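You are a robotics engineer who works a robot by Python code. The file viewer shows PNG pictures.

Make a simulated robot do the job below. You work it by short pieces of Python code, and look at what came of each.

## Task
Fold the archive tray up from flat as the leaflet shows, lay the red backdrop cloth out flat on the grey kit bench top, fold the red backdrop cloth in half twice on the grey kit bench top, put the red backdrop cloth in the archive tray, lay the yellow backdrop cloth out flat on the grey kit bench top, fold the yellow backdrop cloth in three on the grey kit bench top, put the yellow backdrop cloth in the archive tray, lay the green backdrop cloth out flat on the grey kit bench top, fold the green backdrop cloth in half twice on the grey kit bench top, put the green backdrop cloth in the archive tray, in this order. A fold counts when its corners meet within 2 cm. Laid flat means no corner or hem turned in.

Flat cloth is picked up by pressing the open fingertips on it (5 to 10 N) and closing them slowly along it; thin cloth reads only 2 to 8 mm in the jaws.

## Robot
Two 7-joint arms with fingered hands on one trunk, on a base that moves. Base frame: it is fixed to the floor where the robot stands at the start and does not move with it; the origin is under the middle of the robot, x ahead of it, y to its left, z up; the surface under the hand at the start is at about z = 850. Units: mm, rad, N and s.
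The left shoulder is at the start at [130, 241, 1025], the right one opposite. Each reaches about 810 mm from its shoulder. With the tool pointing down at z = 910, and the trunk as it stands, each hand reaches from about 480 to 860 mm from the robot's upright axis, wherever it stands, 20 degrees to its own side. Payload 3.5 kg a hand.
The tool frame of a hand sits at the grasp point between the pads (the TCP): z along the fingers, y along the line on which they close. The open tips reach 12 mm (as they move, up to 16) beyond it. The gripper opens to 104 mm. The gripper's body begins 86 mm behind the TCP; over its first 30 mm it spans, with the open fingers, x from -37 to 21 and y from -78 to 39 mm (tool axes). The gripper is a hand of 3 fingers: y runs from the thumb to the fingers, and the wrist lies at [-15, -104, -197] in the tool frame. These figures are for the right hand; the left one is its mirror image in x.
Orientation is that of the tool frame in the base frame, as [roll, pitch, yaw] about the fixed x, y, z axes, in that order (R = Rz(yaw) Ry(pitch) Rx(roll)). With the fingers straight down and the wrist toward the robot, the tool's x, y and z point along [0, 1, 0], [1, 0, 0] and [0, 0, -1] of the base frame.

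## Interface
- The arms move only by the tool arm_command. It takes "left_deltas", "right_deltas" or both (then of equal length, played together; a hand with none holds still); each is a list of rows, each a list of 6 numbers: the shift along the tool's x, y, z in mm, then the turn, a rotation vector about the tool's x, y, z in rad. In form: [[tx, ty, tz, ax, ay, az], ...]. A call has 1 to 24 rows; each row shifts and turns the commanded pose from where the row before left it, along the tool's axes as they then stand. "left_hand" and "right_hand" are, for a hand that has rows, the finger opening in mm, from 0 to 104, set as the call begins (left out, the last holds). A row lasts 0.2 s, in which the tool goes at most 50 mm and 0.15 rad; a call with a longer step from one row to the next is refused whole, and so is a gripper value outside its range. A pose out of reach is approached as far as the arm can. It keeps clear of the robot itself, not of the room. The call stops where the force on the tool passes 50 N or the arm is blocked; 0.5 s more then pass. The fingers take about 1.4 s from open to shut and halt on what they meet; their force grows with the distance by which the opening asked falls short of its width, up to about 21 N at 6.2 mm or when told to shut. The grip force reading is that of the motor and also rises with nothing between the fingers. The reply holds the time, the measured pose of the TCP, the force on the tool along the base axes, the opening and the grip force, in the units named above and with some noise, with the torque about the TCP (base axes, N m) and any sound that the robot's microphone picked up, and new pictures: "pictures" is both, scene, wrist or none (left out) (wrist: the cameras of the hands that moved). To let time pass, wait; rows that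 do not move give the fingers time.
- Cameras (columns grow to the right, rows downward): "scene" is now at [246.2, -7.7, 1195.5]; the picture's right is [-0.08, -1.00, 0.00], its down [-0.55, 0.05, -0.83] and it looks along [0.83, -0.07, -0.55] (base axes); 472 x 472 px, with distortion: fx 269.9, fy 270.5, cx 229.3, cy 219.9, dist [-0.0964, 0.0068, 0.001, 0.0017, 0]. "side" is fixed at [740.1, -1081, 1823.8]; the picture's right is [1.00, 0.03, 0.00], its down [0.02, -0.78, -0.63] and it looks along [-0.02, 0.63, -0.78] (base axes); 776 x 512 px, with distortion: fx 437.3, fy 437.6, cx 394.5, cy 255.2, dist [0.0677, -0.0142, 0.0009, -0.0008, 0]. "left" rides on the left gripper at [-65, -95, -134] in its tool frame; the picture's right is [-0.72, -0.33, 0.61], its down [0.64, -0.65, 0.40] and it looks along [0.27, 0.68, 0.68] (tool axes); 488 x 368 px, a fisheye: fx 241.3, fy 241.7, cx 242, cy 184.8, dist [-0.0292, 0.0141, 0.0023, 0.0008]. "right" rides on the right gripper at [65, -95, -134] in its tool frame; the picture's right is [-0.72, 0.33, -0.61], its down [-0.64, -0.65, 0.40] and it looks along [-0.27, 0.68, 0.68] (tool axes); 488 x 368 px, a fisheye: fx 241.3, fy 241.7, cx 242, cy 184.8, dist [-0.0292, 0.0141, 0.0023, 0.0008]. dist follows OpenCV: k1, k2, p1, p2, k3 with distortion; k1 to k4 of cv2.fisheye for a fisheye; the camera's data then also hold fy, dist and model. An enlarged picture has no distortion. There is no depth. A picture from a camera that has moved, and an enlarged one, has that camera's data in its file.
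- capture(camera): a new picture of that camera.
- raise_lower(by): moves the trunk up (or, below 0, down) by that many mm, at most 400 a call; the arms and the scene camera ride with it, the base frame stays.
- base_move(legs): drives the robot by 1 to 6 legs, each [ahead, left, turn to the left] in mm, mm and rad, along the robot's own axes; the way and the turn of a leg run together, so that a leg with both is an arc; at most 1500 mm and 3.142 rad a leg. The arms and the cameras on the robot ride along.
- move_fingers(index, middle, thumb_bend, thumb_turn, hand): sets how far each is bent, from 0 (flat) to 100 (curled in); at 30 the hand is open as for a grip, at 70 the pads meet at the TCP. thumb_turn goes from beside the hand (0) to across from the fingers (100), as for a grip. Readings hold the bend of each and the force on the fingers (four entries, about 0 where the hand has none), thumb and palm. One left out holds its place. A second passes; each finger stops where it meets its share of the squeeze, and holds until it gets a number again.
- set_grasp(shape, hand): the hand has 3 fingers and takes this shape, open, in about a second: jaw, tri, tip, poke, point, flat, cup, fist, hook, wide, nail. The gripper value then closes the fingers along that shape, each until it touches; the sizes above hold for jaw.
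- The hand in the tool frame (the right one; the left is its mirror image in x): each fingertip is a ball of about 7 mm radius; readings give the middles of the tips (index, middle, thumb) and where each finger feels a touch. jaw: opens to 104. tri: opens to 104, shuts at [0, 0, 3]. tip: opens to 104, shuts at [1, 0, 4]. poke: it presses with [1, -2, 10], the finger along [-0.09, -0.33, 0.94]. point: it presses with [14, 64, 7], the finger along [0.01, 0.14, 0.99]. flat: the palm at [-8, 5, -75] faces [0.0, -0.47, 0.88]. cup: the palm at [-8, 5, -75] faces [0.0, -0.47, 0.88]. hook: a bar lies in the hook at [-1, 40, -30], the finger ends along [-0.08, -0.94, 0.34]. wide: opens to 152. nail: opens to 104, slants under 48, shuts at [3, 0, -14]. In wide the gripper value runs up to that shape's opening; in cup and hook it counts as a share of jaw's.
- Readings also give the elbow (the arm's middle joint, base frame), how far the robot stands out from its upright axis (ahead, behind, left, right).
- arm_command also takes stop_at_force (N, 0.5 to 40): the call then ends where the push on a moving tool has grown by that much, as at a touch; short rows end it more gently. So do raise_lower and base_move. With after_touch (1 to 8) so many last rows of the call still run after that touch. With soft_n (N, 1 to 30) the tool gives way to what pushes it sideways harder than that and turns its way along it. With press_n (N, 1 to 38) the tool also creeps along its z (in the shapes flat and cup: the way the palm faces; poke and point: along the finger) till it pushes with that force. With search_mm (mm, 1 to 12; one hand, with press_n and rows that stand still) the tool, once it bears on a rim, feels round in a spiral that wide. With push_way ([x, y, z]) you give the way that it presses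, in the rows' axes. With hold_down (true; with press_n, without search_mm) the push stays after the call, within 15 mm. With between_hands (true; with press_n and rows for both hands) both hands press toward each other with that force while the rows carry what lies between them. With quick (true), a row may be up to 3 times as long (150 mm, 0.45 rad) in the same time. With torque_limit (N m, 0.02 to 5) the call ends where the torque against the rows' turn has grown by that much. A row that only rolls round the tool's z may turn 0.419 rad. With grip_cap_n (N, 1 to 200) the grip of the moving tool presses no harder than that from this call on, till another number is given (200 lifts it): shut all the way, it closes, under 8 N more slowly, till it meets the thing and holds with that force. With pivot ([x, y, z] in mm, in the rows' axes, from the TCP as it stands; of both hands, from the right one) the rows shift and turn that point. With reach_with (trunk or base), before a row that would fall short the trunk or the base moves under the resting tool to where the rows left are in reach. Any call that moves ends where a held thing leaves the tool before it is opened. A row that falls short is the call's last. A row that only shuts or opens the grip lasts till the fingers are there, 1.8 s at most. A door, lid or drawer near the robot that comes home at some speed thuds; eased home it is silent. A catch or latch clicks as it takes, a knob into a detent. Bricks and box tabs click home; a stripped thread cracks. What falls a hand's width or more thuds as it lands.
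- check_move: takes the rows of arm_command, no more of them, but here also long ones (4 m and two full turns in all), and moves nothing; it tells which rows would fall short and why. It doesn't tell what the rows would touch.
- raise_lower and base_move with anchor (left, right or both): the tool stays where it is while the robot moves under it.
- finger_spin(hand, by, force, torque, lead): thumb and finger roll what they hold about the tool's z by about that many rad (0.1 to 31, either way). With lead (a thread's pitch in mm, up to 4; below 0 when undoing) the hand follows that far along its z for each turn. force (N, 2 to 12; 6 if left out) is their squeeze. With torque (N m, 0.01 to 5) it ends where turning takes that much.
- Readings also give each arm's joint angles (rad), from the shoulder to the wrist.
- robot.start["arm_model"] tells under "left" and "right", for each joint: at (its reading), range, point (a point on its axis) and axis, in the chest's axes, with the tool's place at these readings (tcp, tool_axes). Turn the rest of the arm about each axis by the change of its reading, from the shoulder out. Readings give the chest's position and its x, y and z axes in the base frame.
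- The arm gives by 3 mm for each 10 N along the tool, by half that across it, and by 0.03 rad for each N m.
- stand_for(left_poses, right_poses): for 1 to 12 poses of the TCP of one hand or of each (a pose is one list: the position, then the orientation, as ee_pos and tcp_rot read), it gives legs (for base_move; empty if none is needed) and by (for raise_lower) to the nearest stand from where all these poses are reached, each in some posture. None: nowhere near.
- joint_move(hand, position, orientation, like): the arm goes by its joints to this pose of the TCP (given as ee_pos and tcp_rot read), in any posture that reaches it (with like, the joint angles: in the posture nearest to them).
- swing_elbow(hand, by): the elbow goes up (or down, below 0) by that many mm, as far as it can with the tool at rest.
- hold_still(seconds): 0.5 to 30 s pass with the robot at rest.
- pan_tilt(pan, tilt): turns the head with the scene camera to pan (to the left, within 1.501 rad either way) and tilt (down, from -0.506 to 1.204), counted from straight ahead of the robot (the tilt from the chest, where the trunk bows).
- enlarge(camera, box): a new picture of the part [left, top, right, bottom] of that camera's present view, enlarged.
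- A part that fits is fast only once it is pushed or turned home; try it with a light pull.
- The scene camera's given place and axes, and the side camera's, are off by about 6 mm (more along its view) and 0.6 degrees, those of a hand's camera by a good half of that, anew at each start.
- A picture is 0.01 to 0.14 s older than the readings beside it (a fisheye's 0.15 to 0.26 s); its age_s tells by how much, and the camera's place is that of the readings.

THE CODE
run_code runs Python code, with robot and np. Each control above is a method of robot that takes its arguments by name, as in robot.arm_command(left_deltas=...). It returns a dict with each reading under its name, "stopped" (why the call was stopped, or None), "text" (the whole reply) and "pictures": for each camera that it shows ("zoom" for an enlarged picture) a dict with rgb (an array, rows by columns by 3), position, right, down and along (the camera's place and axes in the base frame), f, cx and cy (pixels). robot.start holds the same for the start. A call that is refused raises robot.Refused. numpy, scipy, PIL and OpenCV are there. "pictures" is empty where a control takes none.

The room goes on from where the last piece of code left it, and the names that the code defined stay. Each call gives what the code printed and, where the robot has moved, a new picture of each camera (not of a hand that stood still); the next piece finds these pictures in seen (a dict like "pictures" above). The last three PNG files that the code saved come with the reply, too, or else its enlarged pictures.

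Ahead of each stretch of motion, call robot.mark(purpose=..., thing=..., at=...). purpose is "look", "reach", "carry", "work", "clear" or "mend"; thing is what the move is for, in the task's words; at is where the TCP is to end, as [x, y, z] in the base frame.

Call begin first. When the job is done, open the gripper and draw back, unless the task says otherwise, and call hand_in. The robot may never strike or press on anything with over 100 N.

Request:
begin()

```text
The code runs in /workdir/runs/start0.
t: 0.0
left_ee_pos: [528.1, -7.9, 1253.7]
left_tcp_rot: [-3.14, 0.001, 1.571]
left_contact_force: [0.1, 0.2, 0.2]
left_wrist_torque: [-0.02, -0.05, 0.03]
left_width: 103.8
left_grasp_force: 0.2
left_shape: jaw
left_bend: [30.0, 30.0, 30.0, 97.0]
left_finger forces: [0.0, 0.1, 0.0, 0.0, 0.0, 0.0]
left_fingertips: [[-5.4, 58.3, 2.8], [11.0, 59.2, 3.3], [0.8, -58.7, 2.0]]
left_joint angles: [2.665, -0.166, -0.991, 0.656, 1.192, -2.011, 0.777]
left_elbow: [328.1, 167.6, 1241.1]
right_ee_pos: [450.6, -343.2, 1157.0]
right_tcp_rot: [3.141, -0.001, 1.571]
right_contact_force: [-0.1, 0.6, 0.0]
right_wrist_torque: [0.01, 0.02, 0.01]
right_width: 103.6
right_grasp_force: 0.0
right_shape: jaw
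right_bend: [30.0, 30.0, 30.0, 97.0]
right_finger forces: [0.0, 0.0, 0.0, 0.1, 0.0, 0.1]
right_fingertips: [[5.5, 57.8, 3.1], [-10.9, 58.5, 3.8], [-0.2, -58.7, 2.6]]
right_joint angles: [2.524, 1.096, -1.117, 1.772, 1.663, -2.011, 0.695]
right_elbow: [253.4, -494.2, 1131.2]
trunk travel left (down, up): [-125.0, 629.0]
robot x, y, heading: [0.0, -0.2, 0.002]
stands out: [604.0, 240.0, 301.0, 569.0]
chest position: [111.5, -0.5, 1030.8]
chest axes: [[0.9513, 0.0, -0.3083], [0.0, 1.0, 0.0], [0.3083, 0.0, 0.9513]]
head pan, tilt: [-0.082, 0.586]
at 0 s; pictures: scene, right, left, side
```

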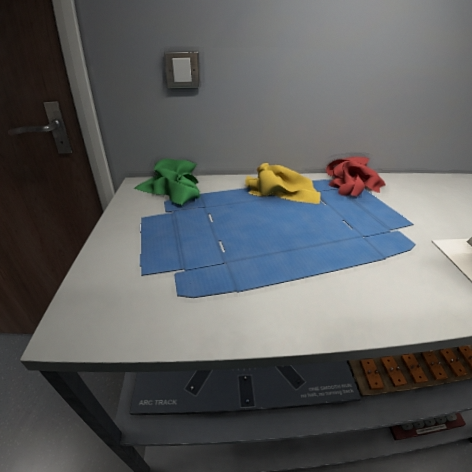

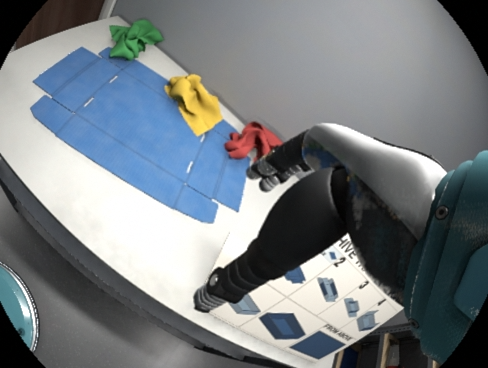

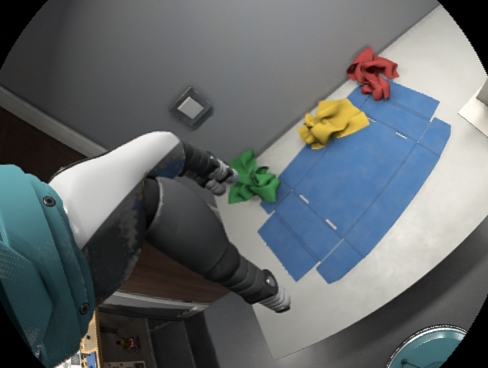

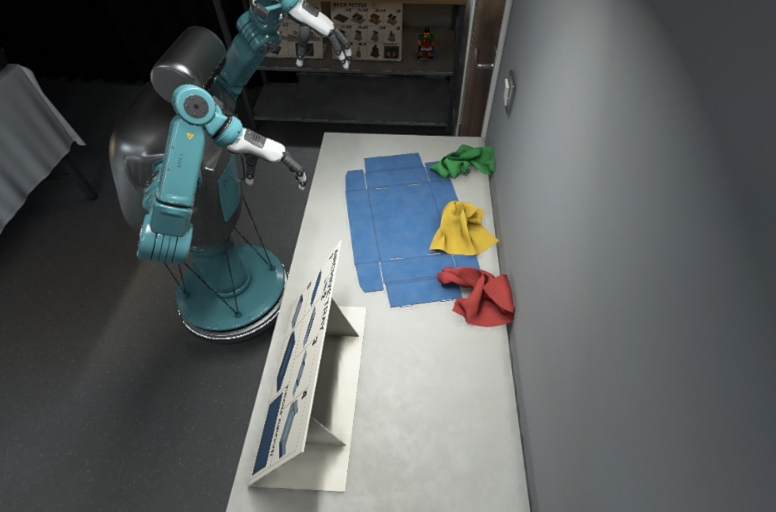

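```python
import os
print(robot.start.keys())
print(robot.start['arm_model'])
for k,v in robot.start['pictures'].items():
    print(k,{a:b for a,b in v.items() if a!='rgb'})
r=robot.enlarge(camera='scene',box=[120,130,430,320])
print(r['pictures'].keys(), {a:b for a,b in r['pictures']['zoom'].items() if a!='rgb'}, r['pictures']['zoom']['rgb'].shape)
r=robot.enlarge(camera='side',box=[320,120,540,340])
r=robot.enlarge(camera='right',box=[190,210,420,368])
print(os.listdir('.'))
```

```text
dict_keys(['stopped', 'text', 't', 'left_ee_pos', 'left_tcp_rot', 'left_contact_force', 'left_wrist_torque', 'left_width', 'left_grasp_force', 'left_shape', 'left_bend', 'left_finger forces', 'left_fingertips', 'left_joint angles', 'left_elbow', 'right_ee_pos', 'right_tcp_rot', 'right_contact_force', 'right_wrist_torque', 'right_width', 'right_grasp_force', 'right_shape', 'right_bend', 'right_finger forces', 'right_fingertips', 'right_joint angles', 'right_elbow', 'trunk travel left (down, up)', 'robot x, y, heading', 'stands out', 'chest position', 'chest axes', 'head pan, tilt', 'pictures', 'arm_model'])
{'left': {'at': [2.66425, -0.16511, -0.99135, 0.65694, 1.19258, -2.00992, 0.77615], 'range': [[-1.15192, 2.96706], [-0.40143, 2.56563], [-2.56563, 2.56563], [0.03491, 2.51327], [-2.86234, 2.86234], [-2.00713, 2.00713], [-3.00197, 3.00197]], 'point': [[20.0, 173.5, 0.0], [20.0, 240.5, 0.0], [61.0, 225.6, 79.3], [140.9, 167.2, 268.0], [163.4, 126.6, 349.2], [167.8, 6.6, 495.5], [212.8, 6.6, 463.9]], 'axis': [[0.0, -1.0, 0.0], [-0.8882, 0.0, 0.4594], [-0.4531, 0.1644, -0.8762], [0.7019, -0.5401, -0.4643], [-0.0232, 0.6342, -0.7728], [-0.4024, -0.7136, -0.5735], [-0.8184, -0.0002, 0.5746]], 'slides': [False, False, False, False, False, False, False], 'tcp': [327.9, -8.5, 340.0], 'tool_axes':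 [[-0.0001, 1.0, 0.0002], [0.9514, 0.0, 0.3078], [0.3078, 0.0003, -0.9514]]}, 'right': {'at': [2.5234, 1.09572, -1.11684, 1.77221, 1.6633, -2.0101, 0.69551], 'range': [[-1.15192, 2.96706], [-0.40143, 2.56563], [-2.56563, 2.56563], [0.03491, 2.51327], [-2.86234, 2.86234], [-2.00713, 2.00713], [-3.00197, 3.00197]], 'point': [[20.0, -173.5, 0.0], [20.0, -240.5, 0.0], [44.0, -321.0, 33.7], [103.0, -496.9, 138.4], [115.6, -467.9, 226.5], [125.1, -358.0, 380.3], [170.2, -358.0, 348.8]], 'axis': [[0.0, -1.0, 0.0], [0.8149, 0.0, -0.5796], [0.2651, -0.8893, 0.3727], [-0.9584, -0.2006, 0.203], [0.0506, 0.5806, 0.8126], [0.3682, -0.7672, 0.5252], [0.8187, -0.0001, -0.5742]], 'slides': [False, False, False, False, False, False, False], 'tcp': [285.3, -342.9, 224.9], 'tool_axes': [[-0.0004, 1.0, -0.0007], [0.9513, 0.0006, 0.3083], [0.3083, -0.0006, -0.9513]]}}
scene {'position': array([ 246.2,   -7.7, 1195.5]), 'right': array([-0.0824, -0.9966,  0.    ]), 'down': array([-0.5514,  0.0456, -0.833 ]), 'along': array([ 0.8302, -0.0687, -0.5533]), 'f': 269.9, 'cx': 229.3, 'cy': 219.9, 'fy': 270.5, 'dist': array([-0.0964,  0.0068,  0.001 ,  0.0017,  0.    ]), 'model': 'radial', 'age_s': 0.028}
right {'position': array([ 356.4, -279. , 1291.1]), 'right': array([ 0.3262, -0.7173,  0.6157]), 'down': array([-0.6525, -0.6421, -0.4025]), 'along': array([ 0.684 , -0.2705, -0.6775]), 'f': 241.3, 'cx': 242.0, 'cy': 184.8, 'fy': 241.7, 'dist': array([-0.0292,  0.0141,  0.0023,  0.0008]), 'model': 'fisheye', 'age_s': 0.213}
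left {'position': array([ 435.2,  -73.1, 1386.5]), 'right': array([-0.3252, -0.7194, -0.6138]), 'down': array([-0.6529,  0.6403, -0.4045]), 'along': array([ 0.6841,  0.2692, -0.678 ]), 'f': 241.3, 'cx': 242.0, 'cy': 184.8, 'fy': 241.7, 'dist': array([-0.0292,  0.0141,  0.0023,  0.0008]), 'model': 'fisheye', 'age_s': 0.171}
side {'position': array([  740.1, -1081. ,  1823.8]), 'right': array([0.9996, 0.027 , 0.    ]), 'down': array([ 0.021 , -0.778 , -0.6279]), 'along': array([-0.0169,  0.6277, -0.7783]), 'f': 437.3, 'cx': 394.5, 'cy': 255.2, 'fy': 437.6, 'dist': array([ 0.0677, -0.0142,  0.0009, -0.0008,  0.    ]), 'model': 'radial', 'age_s': 0.102}
dict_keys(['zoom']) {'position': array([ 246.2,   -7.7, 1195.5]), 'right': array([-0.0824, -0.9966,  0.    ]), 'down': array([-0.5514,  0.0456, -0.833 ]), 'along': array([ 0.8302, -0.0687, -0.5533]), 'f': 388.4, 'cx': 162.3, 'cy': 228.3, 'age_s': 0.028} (472, 472, 3)
['now.json', '.link', '.new', '.mark', '.shown', 'printed.txt', 'pics']
at 0 s; pictures: 002_zoom.png, 003_zoom.png, 004_zoom.png
```

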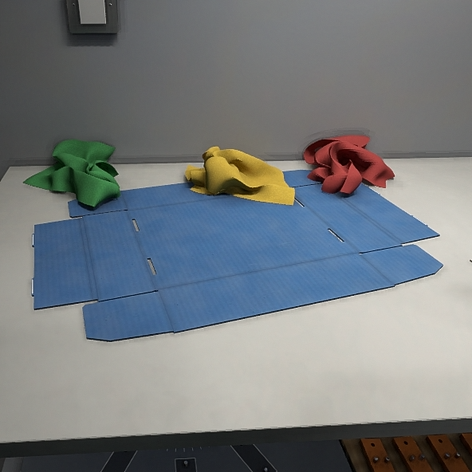

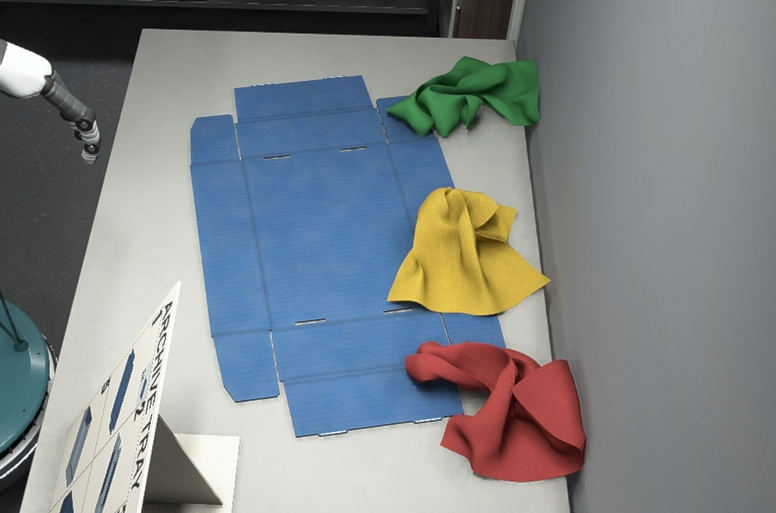

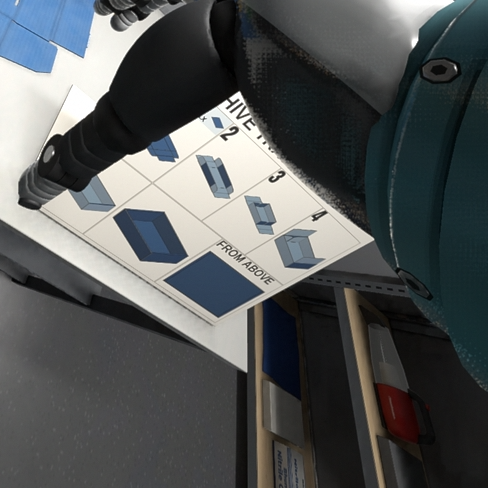

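```python
helpers = r'''
import numpy as np, cv2
from PIL import Image, ImageDraw
from scipy.spatial.transform import Rotation as Rot
def camK(p):
    return np.array([[p['f'],0,p['cx']],[0,p.get('fy',p['f']),p['cy']],[0,0,1.]])
def camR(p):
    return np.array([p['right'],p['down'],p['along']],float)
def ray(p,uv):
    uv=np.array(uv,float).reshape(-1,1,2)
    K=camK(p)
    if p.get('dist') is None:
        n=cv2.undistortPoints(uv,K,None)
    elif p.get('model')=='fisheye':
        n=cv2.fisheye.undistortPoints(uv,K,np.array(p['dist'],float)[:4])
    else:
        n=cv2.undistortPointsIter(uv,K,np.array(p['dist'],float),None,None,(cv2.TERM_CRITERIA_COUNT|cv2.TERM_CRITERIA_EPS,50,1e-9))
    n=n.reshape(-1,2)
    d=np.c_[n,np.ones(len(n))]@camR(p)
    return d/np.linalg.norm(d,axis=1,keepdims=True)
def onz(p,uv,z):
    d=ray(p,uv); o=np.array(p['position'],float)
    return o+d*((z-o[2])/d[:,2])[:,None]
def proj(p,X):
    X=np.array(X,float).reshape(-1,3)
    c=(X-np.array(p['position'],float))@camR(p).T
    K=camK(p)
    if p.get('dist') is None:
        uv=c[:,:2]/c[:,2:3]
        return uv*[K[0,0],K[1,1]]+[K[0,2],K[1,2]]
    if p.get('model')=='fisheye':
        r=np.hypot(c[:,0],c[:,1]); th=np.arctan2(r,c[:,2]); k=p['dist']
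        td=th*(1+k[0]*th**2+k[1]*th**4+k[2]*th**6+k[3]*th**8)
        uv=c[:,:2]*(td/np.maximum(r,1e-9))[:,None]
        return uv*[K[0,0],K[1,1]]+[K[0,2],K[1,2]]
    x=c[:,0]/c[:,2]; y=c[:,1]/c[:,2]; k=p['dist']; r2=x*x+y*y
    f=1+k[0]*r2+k[1]*r2*r2+k[4]*r2**3
    xd=x*f+2*k[2]*x*y+k[3]*(r2+2*x*x); yd=y*f+k[2]*(r2+2*y*y)+2*k[3]*x*y
    uv=np.c_[xd*K[0,0]+K[0,2],yd*K[1,1]+K[1,2]]
    uv[(c[:,2]<=0)|(r2>2.6)]=-1e4
    return uv
def tri(obs):
    A=np.zeros((3,3));b=np.zeros(3);L=[]
    for p,uv in obs:
        d=ray(p,uv)[0];o=np.array(p['position'],float);M=np.eye(3)-np.outer(d,d);A+=M;b+=M@o;L.append((M,o))
    X=np.linalg.solve(A,b)
    return X,[float(np.linalg.norm(M@(X-o))) for M,o in L]
def ortho(p,xr,yr,z,s=2.0,grid=50,name=None,marks=None):
    # top view: up = +x, left = +y
    H=int((xr[1]-xr[0])*s);W=int((yr[1]-yr[0])*s)
    xs=xr[1]-(np.arange(H))/s; ys=yr[1]-(np.arange(W))/s
    X,Y=np.meshgrid(xs,ys,indexing='ij')
    uv=proj(p,np.c_[X.ravel(),Y.ravel(),np.full(X.size,z)]).astype(np.float32)
    im=cv2.remap(np.ascontiguousarray(p['rgb']),uv[:,0].reshape(H,W),uv[:,1].reshape(H,W),cv2.INTER_CUBIC)
    raw=im.copy()
    if grid:
        ov=im.copy()
        for x in range(int(np.ceil(xr[0]/grid))*grid,int(xr[1])+1,grid):
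            r=int(round((xr[1]-x)*s));cv2.line(ov,(0,r),(W,r),(255,255,255),1)
        for y in range(int(np.ceil(yr[0]/grid))*grid,int(yr[1])+1,grid):
            c=int(round((yr[1]-y)*s));cv2.line(ov,(c,0),(c,H),(255,255,255),1)
        im=cv2.addWeighted(im,0.75,ov,0.25,0)
        for x in range(int(np.ceil(xr[0]/grid))*grid,int(xr[1])+1,grid):
            r=int(round((xr[1]-x)*s));cv2.putText(im,str(x),(2,r-2),0,0.4,(255,0,255),1,cv2.LINE_AA)
        for y in range(int(np.ceil(yr[0]/grid))*grid,int(yr[1])+1,grid):
            c=int(round((yr[1]-y)*s));cv2.putText(im,str(y),(c+2,12),0,0.4,(255,0,255),1,cv2.LINE_AA)
    if marks is not None:
        for m in marks:
            cv2.circle(im,(int(round((yr[1]-m[1])*s)),int(round((xr[1]-m[0])*s))),3,(255,0,255),1,cv2.LINE_AA)
    if name: Image.fromarray(im).save(name)
    return raw
def save(p,name,scale=2,pts=None):
    im=p['rgb'] if isinstance(p,dict) else p
    im=cv2.resize(np.ascontiguousarray(im),None,fx=scale,fy=scale,interpolation=cv2.INTER_CUBIC)
    if pts is not None:
        for uv in proj(p,pts):
            if np.all(np.abs(uv)<5000): cv2.circle(im,(int(round((uv[0]+.5)*scale-.5)),int(round((uv[1]+.5)*scale-.5))),3,(255,0,255),1,cv2.LINE_AA)
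    Image.fromarray(im).save(name)
'''
open('/workdir/runs/start0/helpers.py','w').write(helpers)
exec(helpers)
P0=robot.start['pictures']
zs0=robot.enlarge(camera='scene',box=[120,130,430,320])['pictures']['zoom']
zs0L=robot.enlarge(camera='scene',box=[125,150,275,300])['pictures']['zoom']
zs0R=robot.enlarge(camera='scene',box=[280,140,430,290])['pictures']['zoom']
zd0=robot.enlarge(camera='side',box=[320,120,540,340])['pictures']['zoom']
robot.mark(purpose='look',thing='leaflet',at=[450,-343,1157])
r=robot.pan_tilt(pan=-1.1,tilt=0.3)
print(r['text'])
save(r['pictures']['scene'],'a.png')
```

```text
t: 1.7
left_ee_pos: [528.1, -7.9, 1253.7]
left_tcp_rot: [-3.14, 0.001, 1.571]
left_contact_force: [-0.7, -0.4, 0.0]
left_wrist_torque: [0.0, 0.04, 0.02]
left_width: 103.8
left_grasp_force: 0.0
left_shape: jaw
left_bend: [30.0, 30.0, 30.0, 97.0]
left_finger forces: [0.0, 0.0, 0.0, 0.0, 0.0, 0.1]
left_fingertips: [[-5.4, 58.3, 2.8], [11.0, 59.2, 3.3], [0.8, -58.7, 2.0]]
left_joint angles: [2.665, -0.166, -0.991, 0.656, 1.192, -2.011, 0.777]
left_elbow: [328.1, 167.6, 1241.1]
right_ee_pos: [450.6, -343.2, 1157.0]
right_tcp_rot: [3.141, -0.001, 1.571]
right_contact_force: [-0.2, -0.8, -0.4]
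right_wrist_torque: [0.0, 0.01, 0.01]
right_width: 103.6
right_grasp_force: 0.1
right_shape: jaw
right_bend: [30.0, 30.0, 30.0, 97.0]
right_finger forces: [0.0, 0.0, 0.0, 0.0, 0.0, 0.1]
right_fingertips: [[5.5, 57.8, 3.1], [-10.9, 58.5, 3.8], [-0.2, -58.7, 2.6]]
right_joint angles: [2.524, 1.096, -1.117, 1.772, 1.663, -2.011, 0.696]
right_elbow: [253.4, -494.2, 1131.2]
trunk travel left (down, up): [-125.0, 629.0]
robot x, y, heading: [0.0, -0.2, 0.002]
stands out: [604.0, 240.0, 301.0, 569.0]
chest position: [111.5, -0.5, 1030.8]
chest axes: [[0.9513, 0.0, -0.3083], [0.0, 1.0, 0.0], [0.3083, 0.0, 0.9513]]
head pan, tilt: [-1.098, 0.3]
at 2 s; pictures: scene, side, a.png
```

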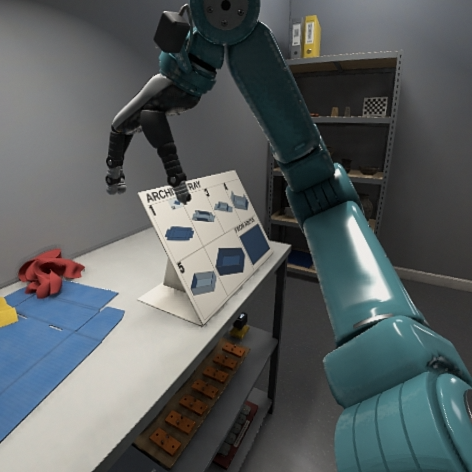

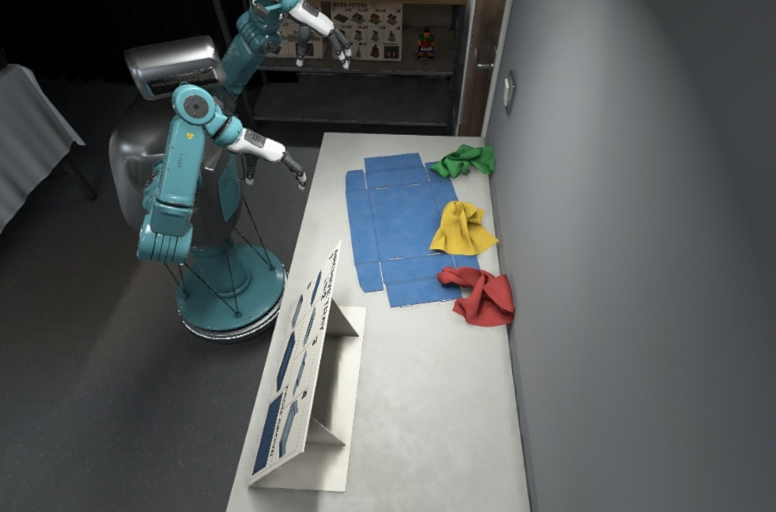

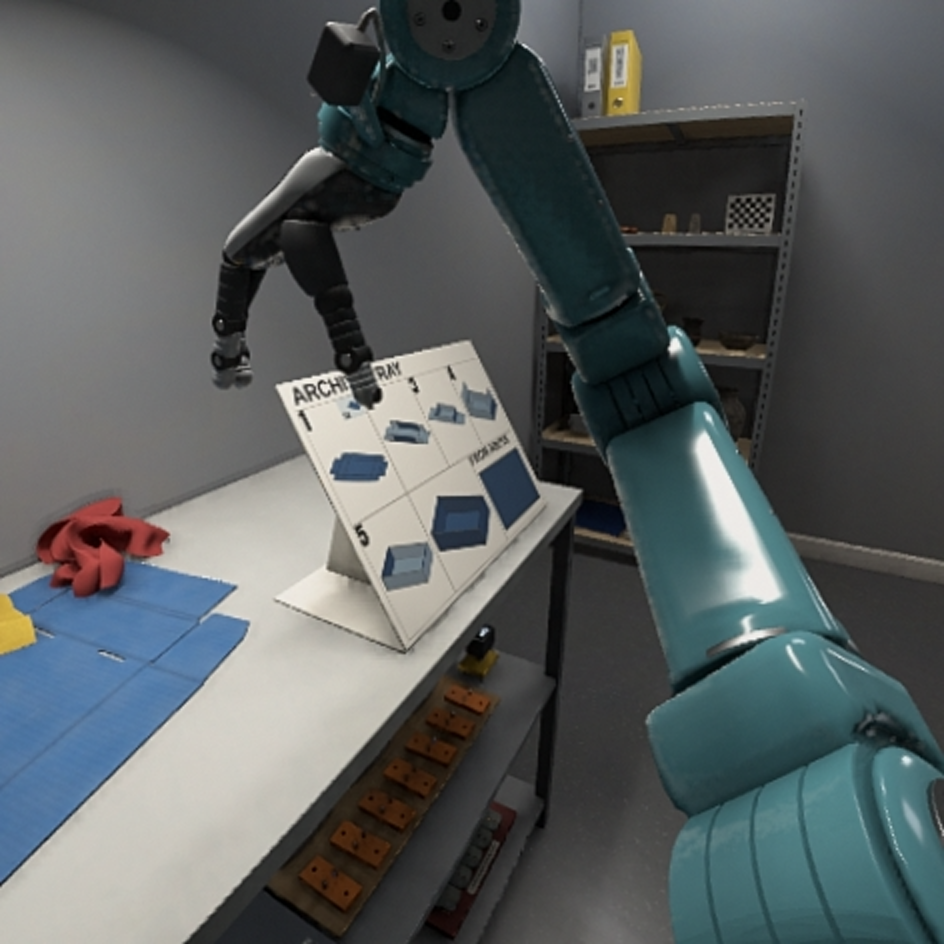

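```python
P1=seen
zl=robot.enlarge(camera='scene',box=[130,165,280,330])['pictures']['zoom']
save(zl,'a.png',2)
zr=robot.enlarge(camera='right',box=[200,225,415,368])['pictures']['zoom']
save(zr,'b.png',2)
ortho(zd0,(480,1120),(-450,400),850,s=1.5,name='c.png')
```

```text
at 2 s; pictures: a.png, b.png, c.png
```

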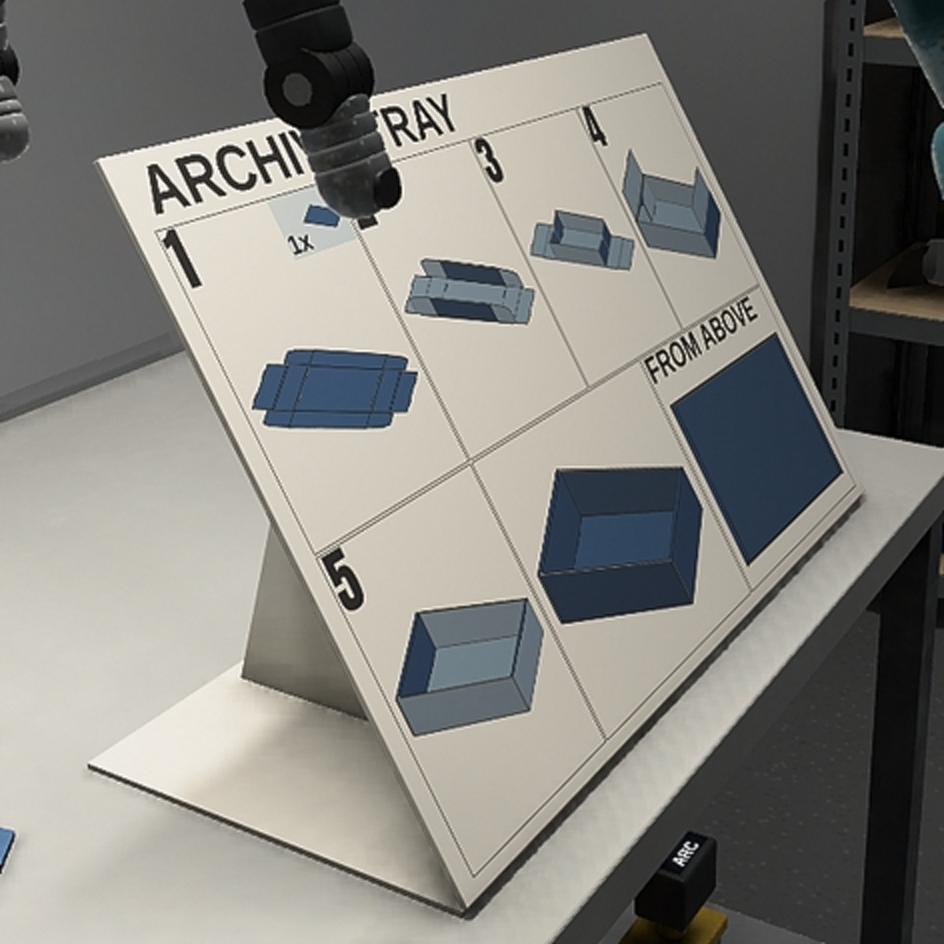

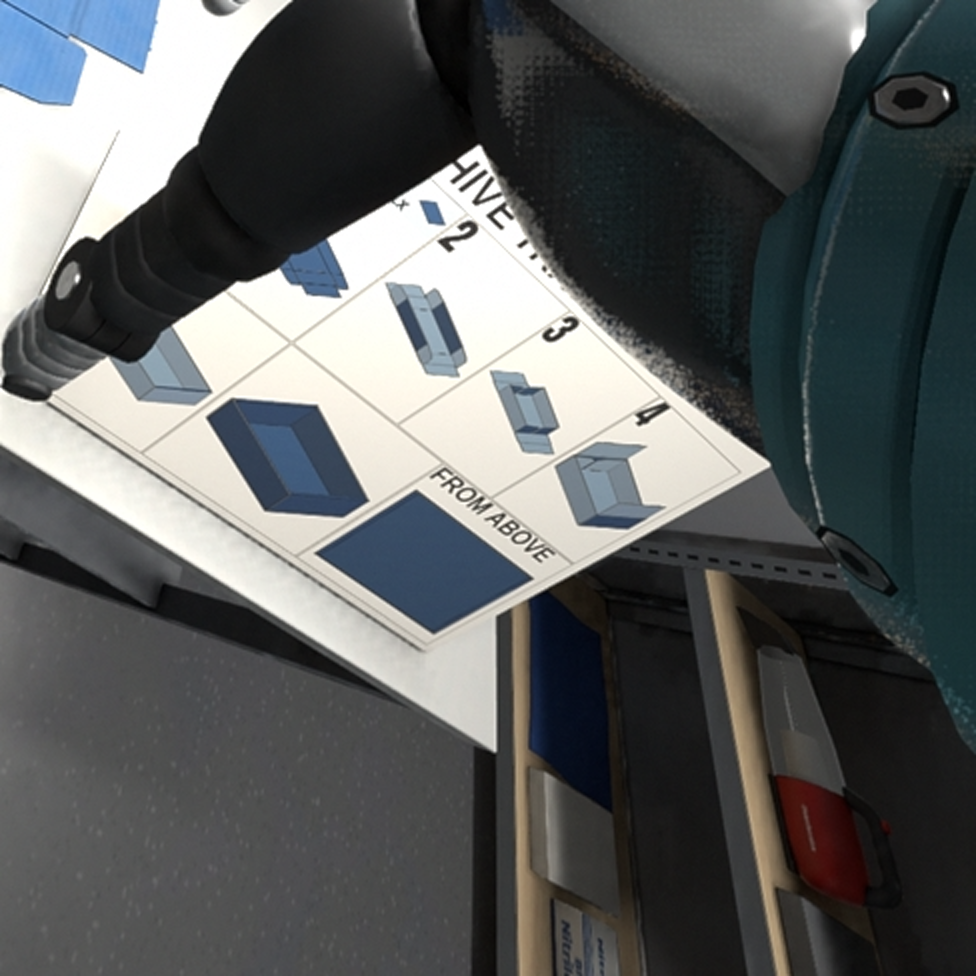

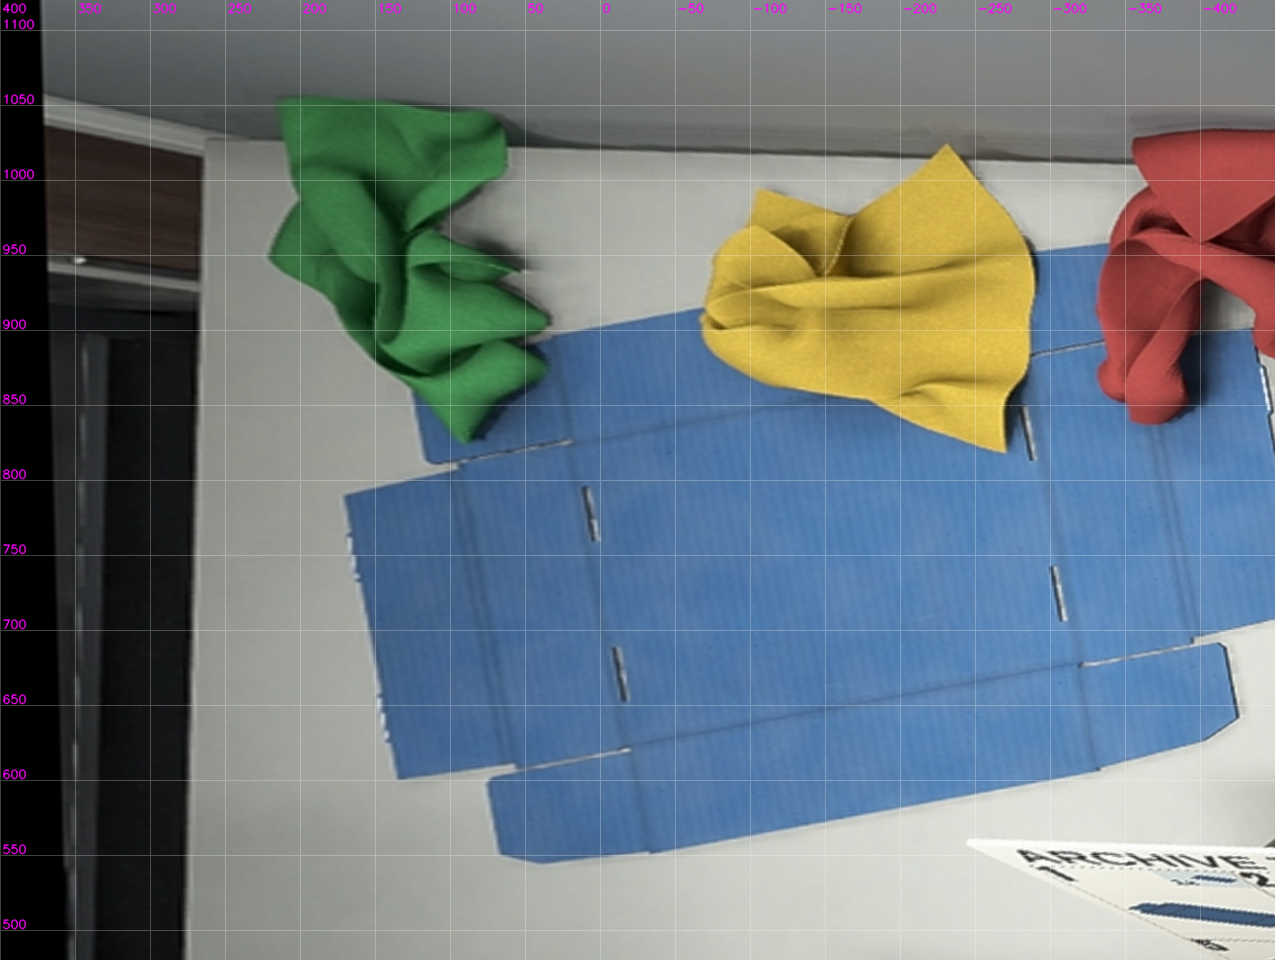

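```python
z1=robot.enlarge(camera='scene',box=[160,190,215,250])['pictures']['zoom']
z2=robot.enlarge(camera='scene',box=[190,180,255,235])['pictures']['zoom']
z3=robot.enlarge(camera='right',box=[275,255,365,345])['pictures']['zoom']
im=np.hstack([cv2.resize(z2['rgb'],(800,800),interpolation=cv2.INTER_CUBIC),cv2.resize(z3['rgb'],(800,800),interpolation=cv2.INTER_CUBIC)])
Image.fromarray(im).save('a.png')
ortho(P0['side'],(350,1150),(-1350,400),850,s=0.9,name='b.png',grid=100)
ortho(zs0,(480,1120),(-550,400),850,s=1.5,name='c.png')
```

```text
at 2 s; pictures: a.png, b.png, c.png
```

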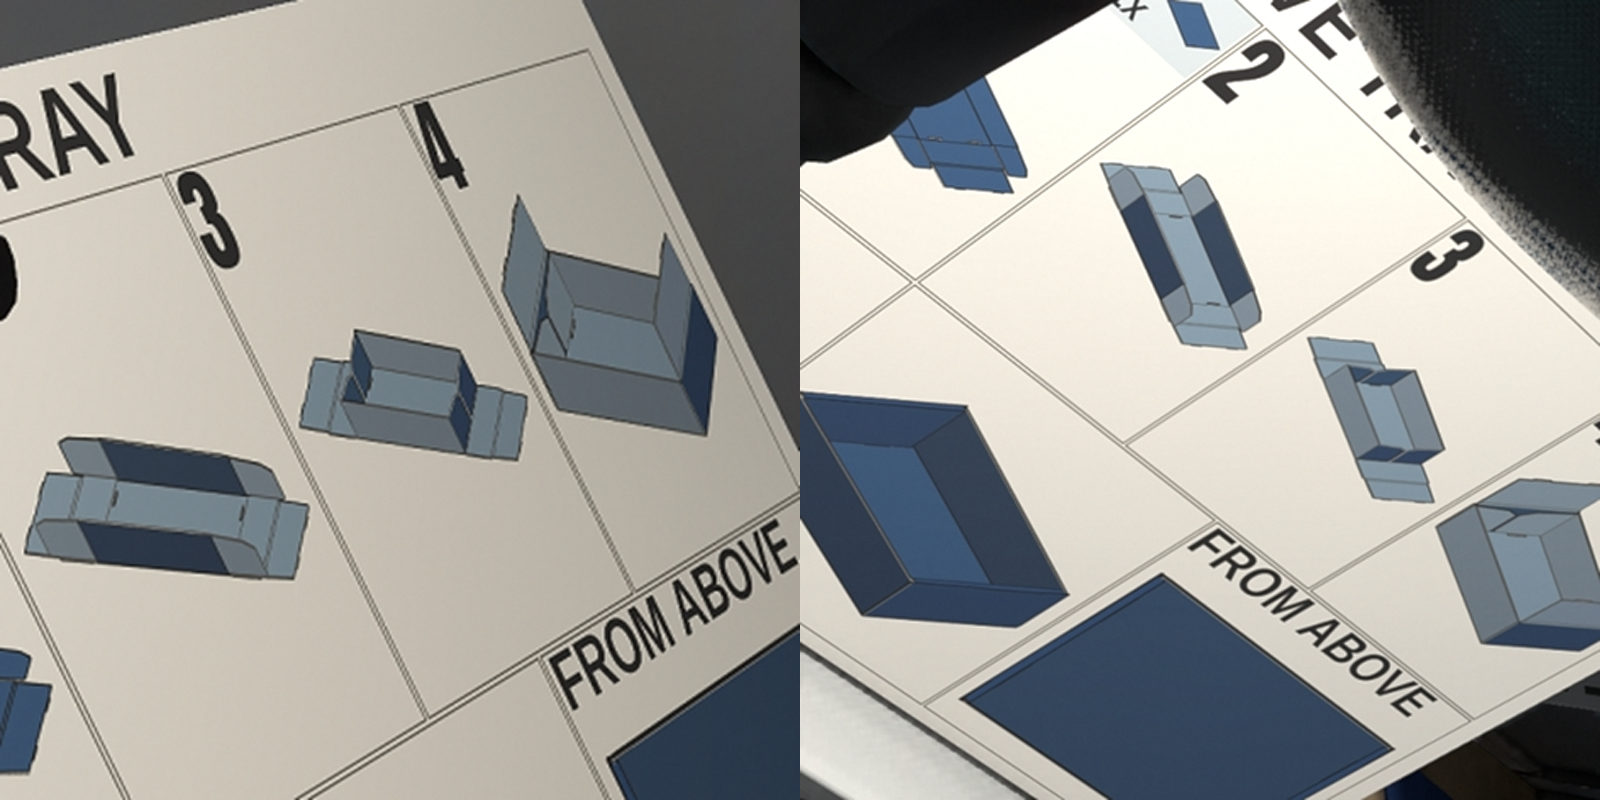

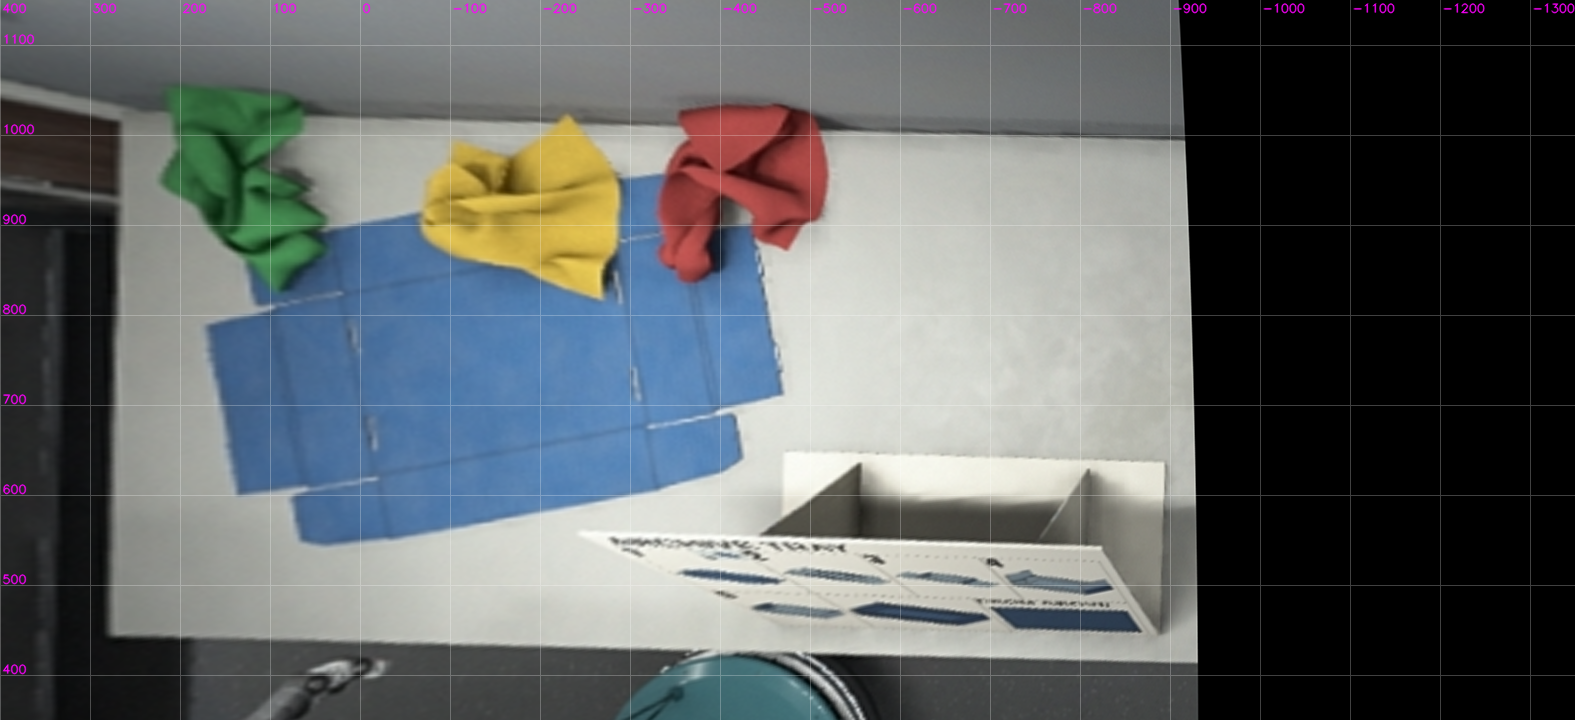

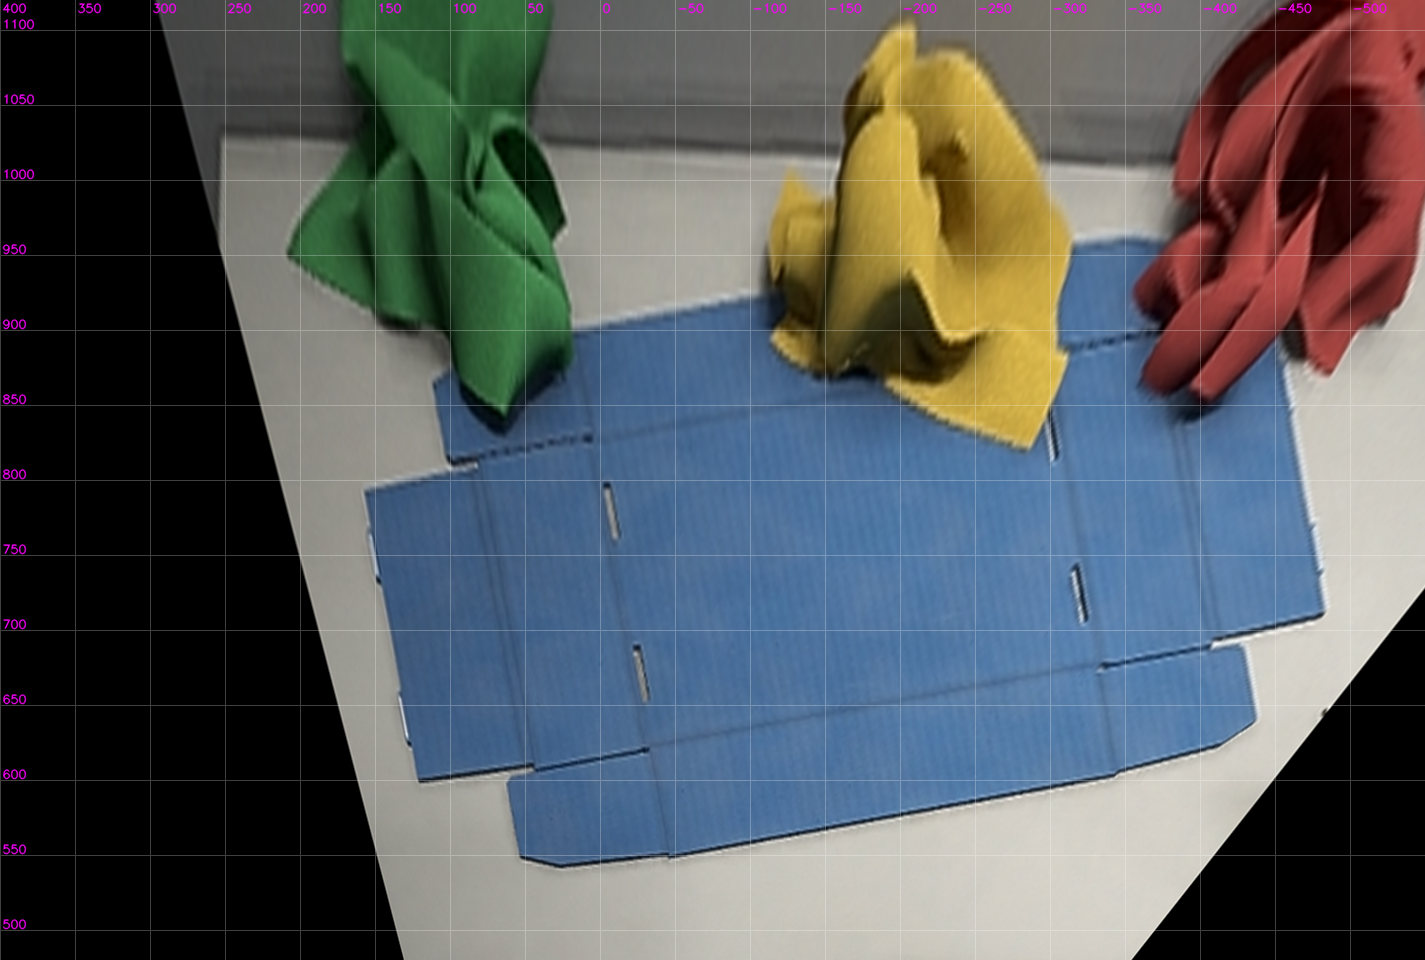

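```python
robot.mark(purpose='look',thing='archive tray',at=[450,-343,1157])
r=robot.pan_tilt(pan=-0.25,tilt=0.6)
ps=r['pictures']['scene']
def zoom_at(cam,X,half,p=None):
    p=p or robot.capture(camera=cam)['pictures'][cam]
    u,v=proj(p,X)[0]
    H,W=p['rgb'].shape[:2]
    hw=half*W/H if cam=='side' else half
    u=min(max(u,hw),W-hw); v=min(max(v,half),H-half)
    return robot.enlarge(camera=cam,box=[int(u-hw),int(v-half),int(u+hw),int(v+half)])['pictures']['zoom']
za=zoom_at('scene',[600,60,850],40,ps)
zb=zoom_at('scene',[660,-400,850],40,ps)
zc=zoom_at('scene',[760,100,850],40,ps)
zd=zoom_at('scene',[600,-150,850],40,ps)
def tile(L,name,n=2,size=760):
    ims=[cv2.resize(np.ascontiguousarray(z['rgb'] if isinstance(z,dict) else z),None,fx=size/(z['rgb'] if isinstance(z,dict) else z).shape[1],fy=size/(z['rgb'] if isinstance(z,dict) else z).shape[1],interpolation=cv2.INTER_CUBIC) for z in L]
    h=max(i.shape[0] for i in ims)
    ims=[np.pad(i,((0,h-i.shape[0]),(0,size-i.shape[1]),(0,0))) for i in ims]
    while len(ims)%n: ims.append(np.zeros_like(ims[0]))
    Image.fromarray(np.vstack([np.hstack(ims[i:i+n]) for i in range(0,len(ims),n)])).save(name)
tile([za,zb,zc,zd],'a.png')
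ze=zoom_at('side',[720,-420,850],40)
zf=zoom_at('side',[700,100,850],40)
tile([ze,zf],'b.png',n=1,size=1200)
```

```text
at 3 s; pictures: scene, side, a.png, b.png
```

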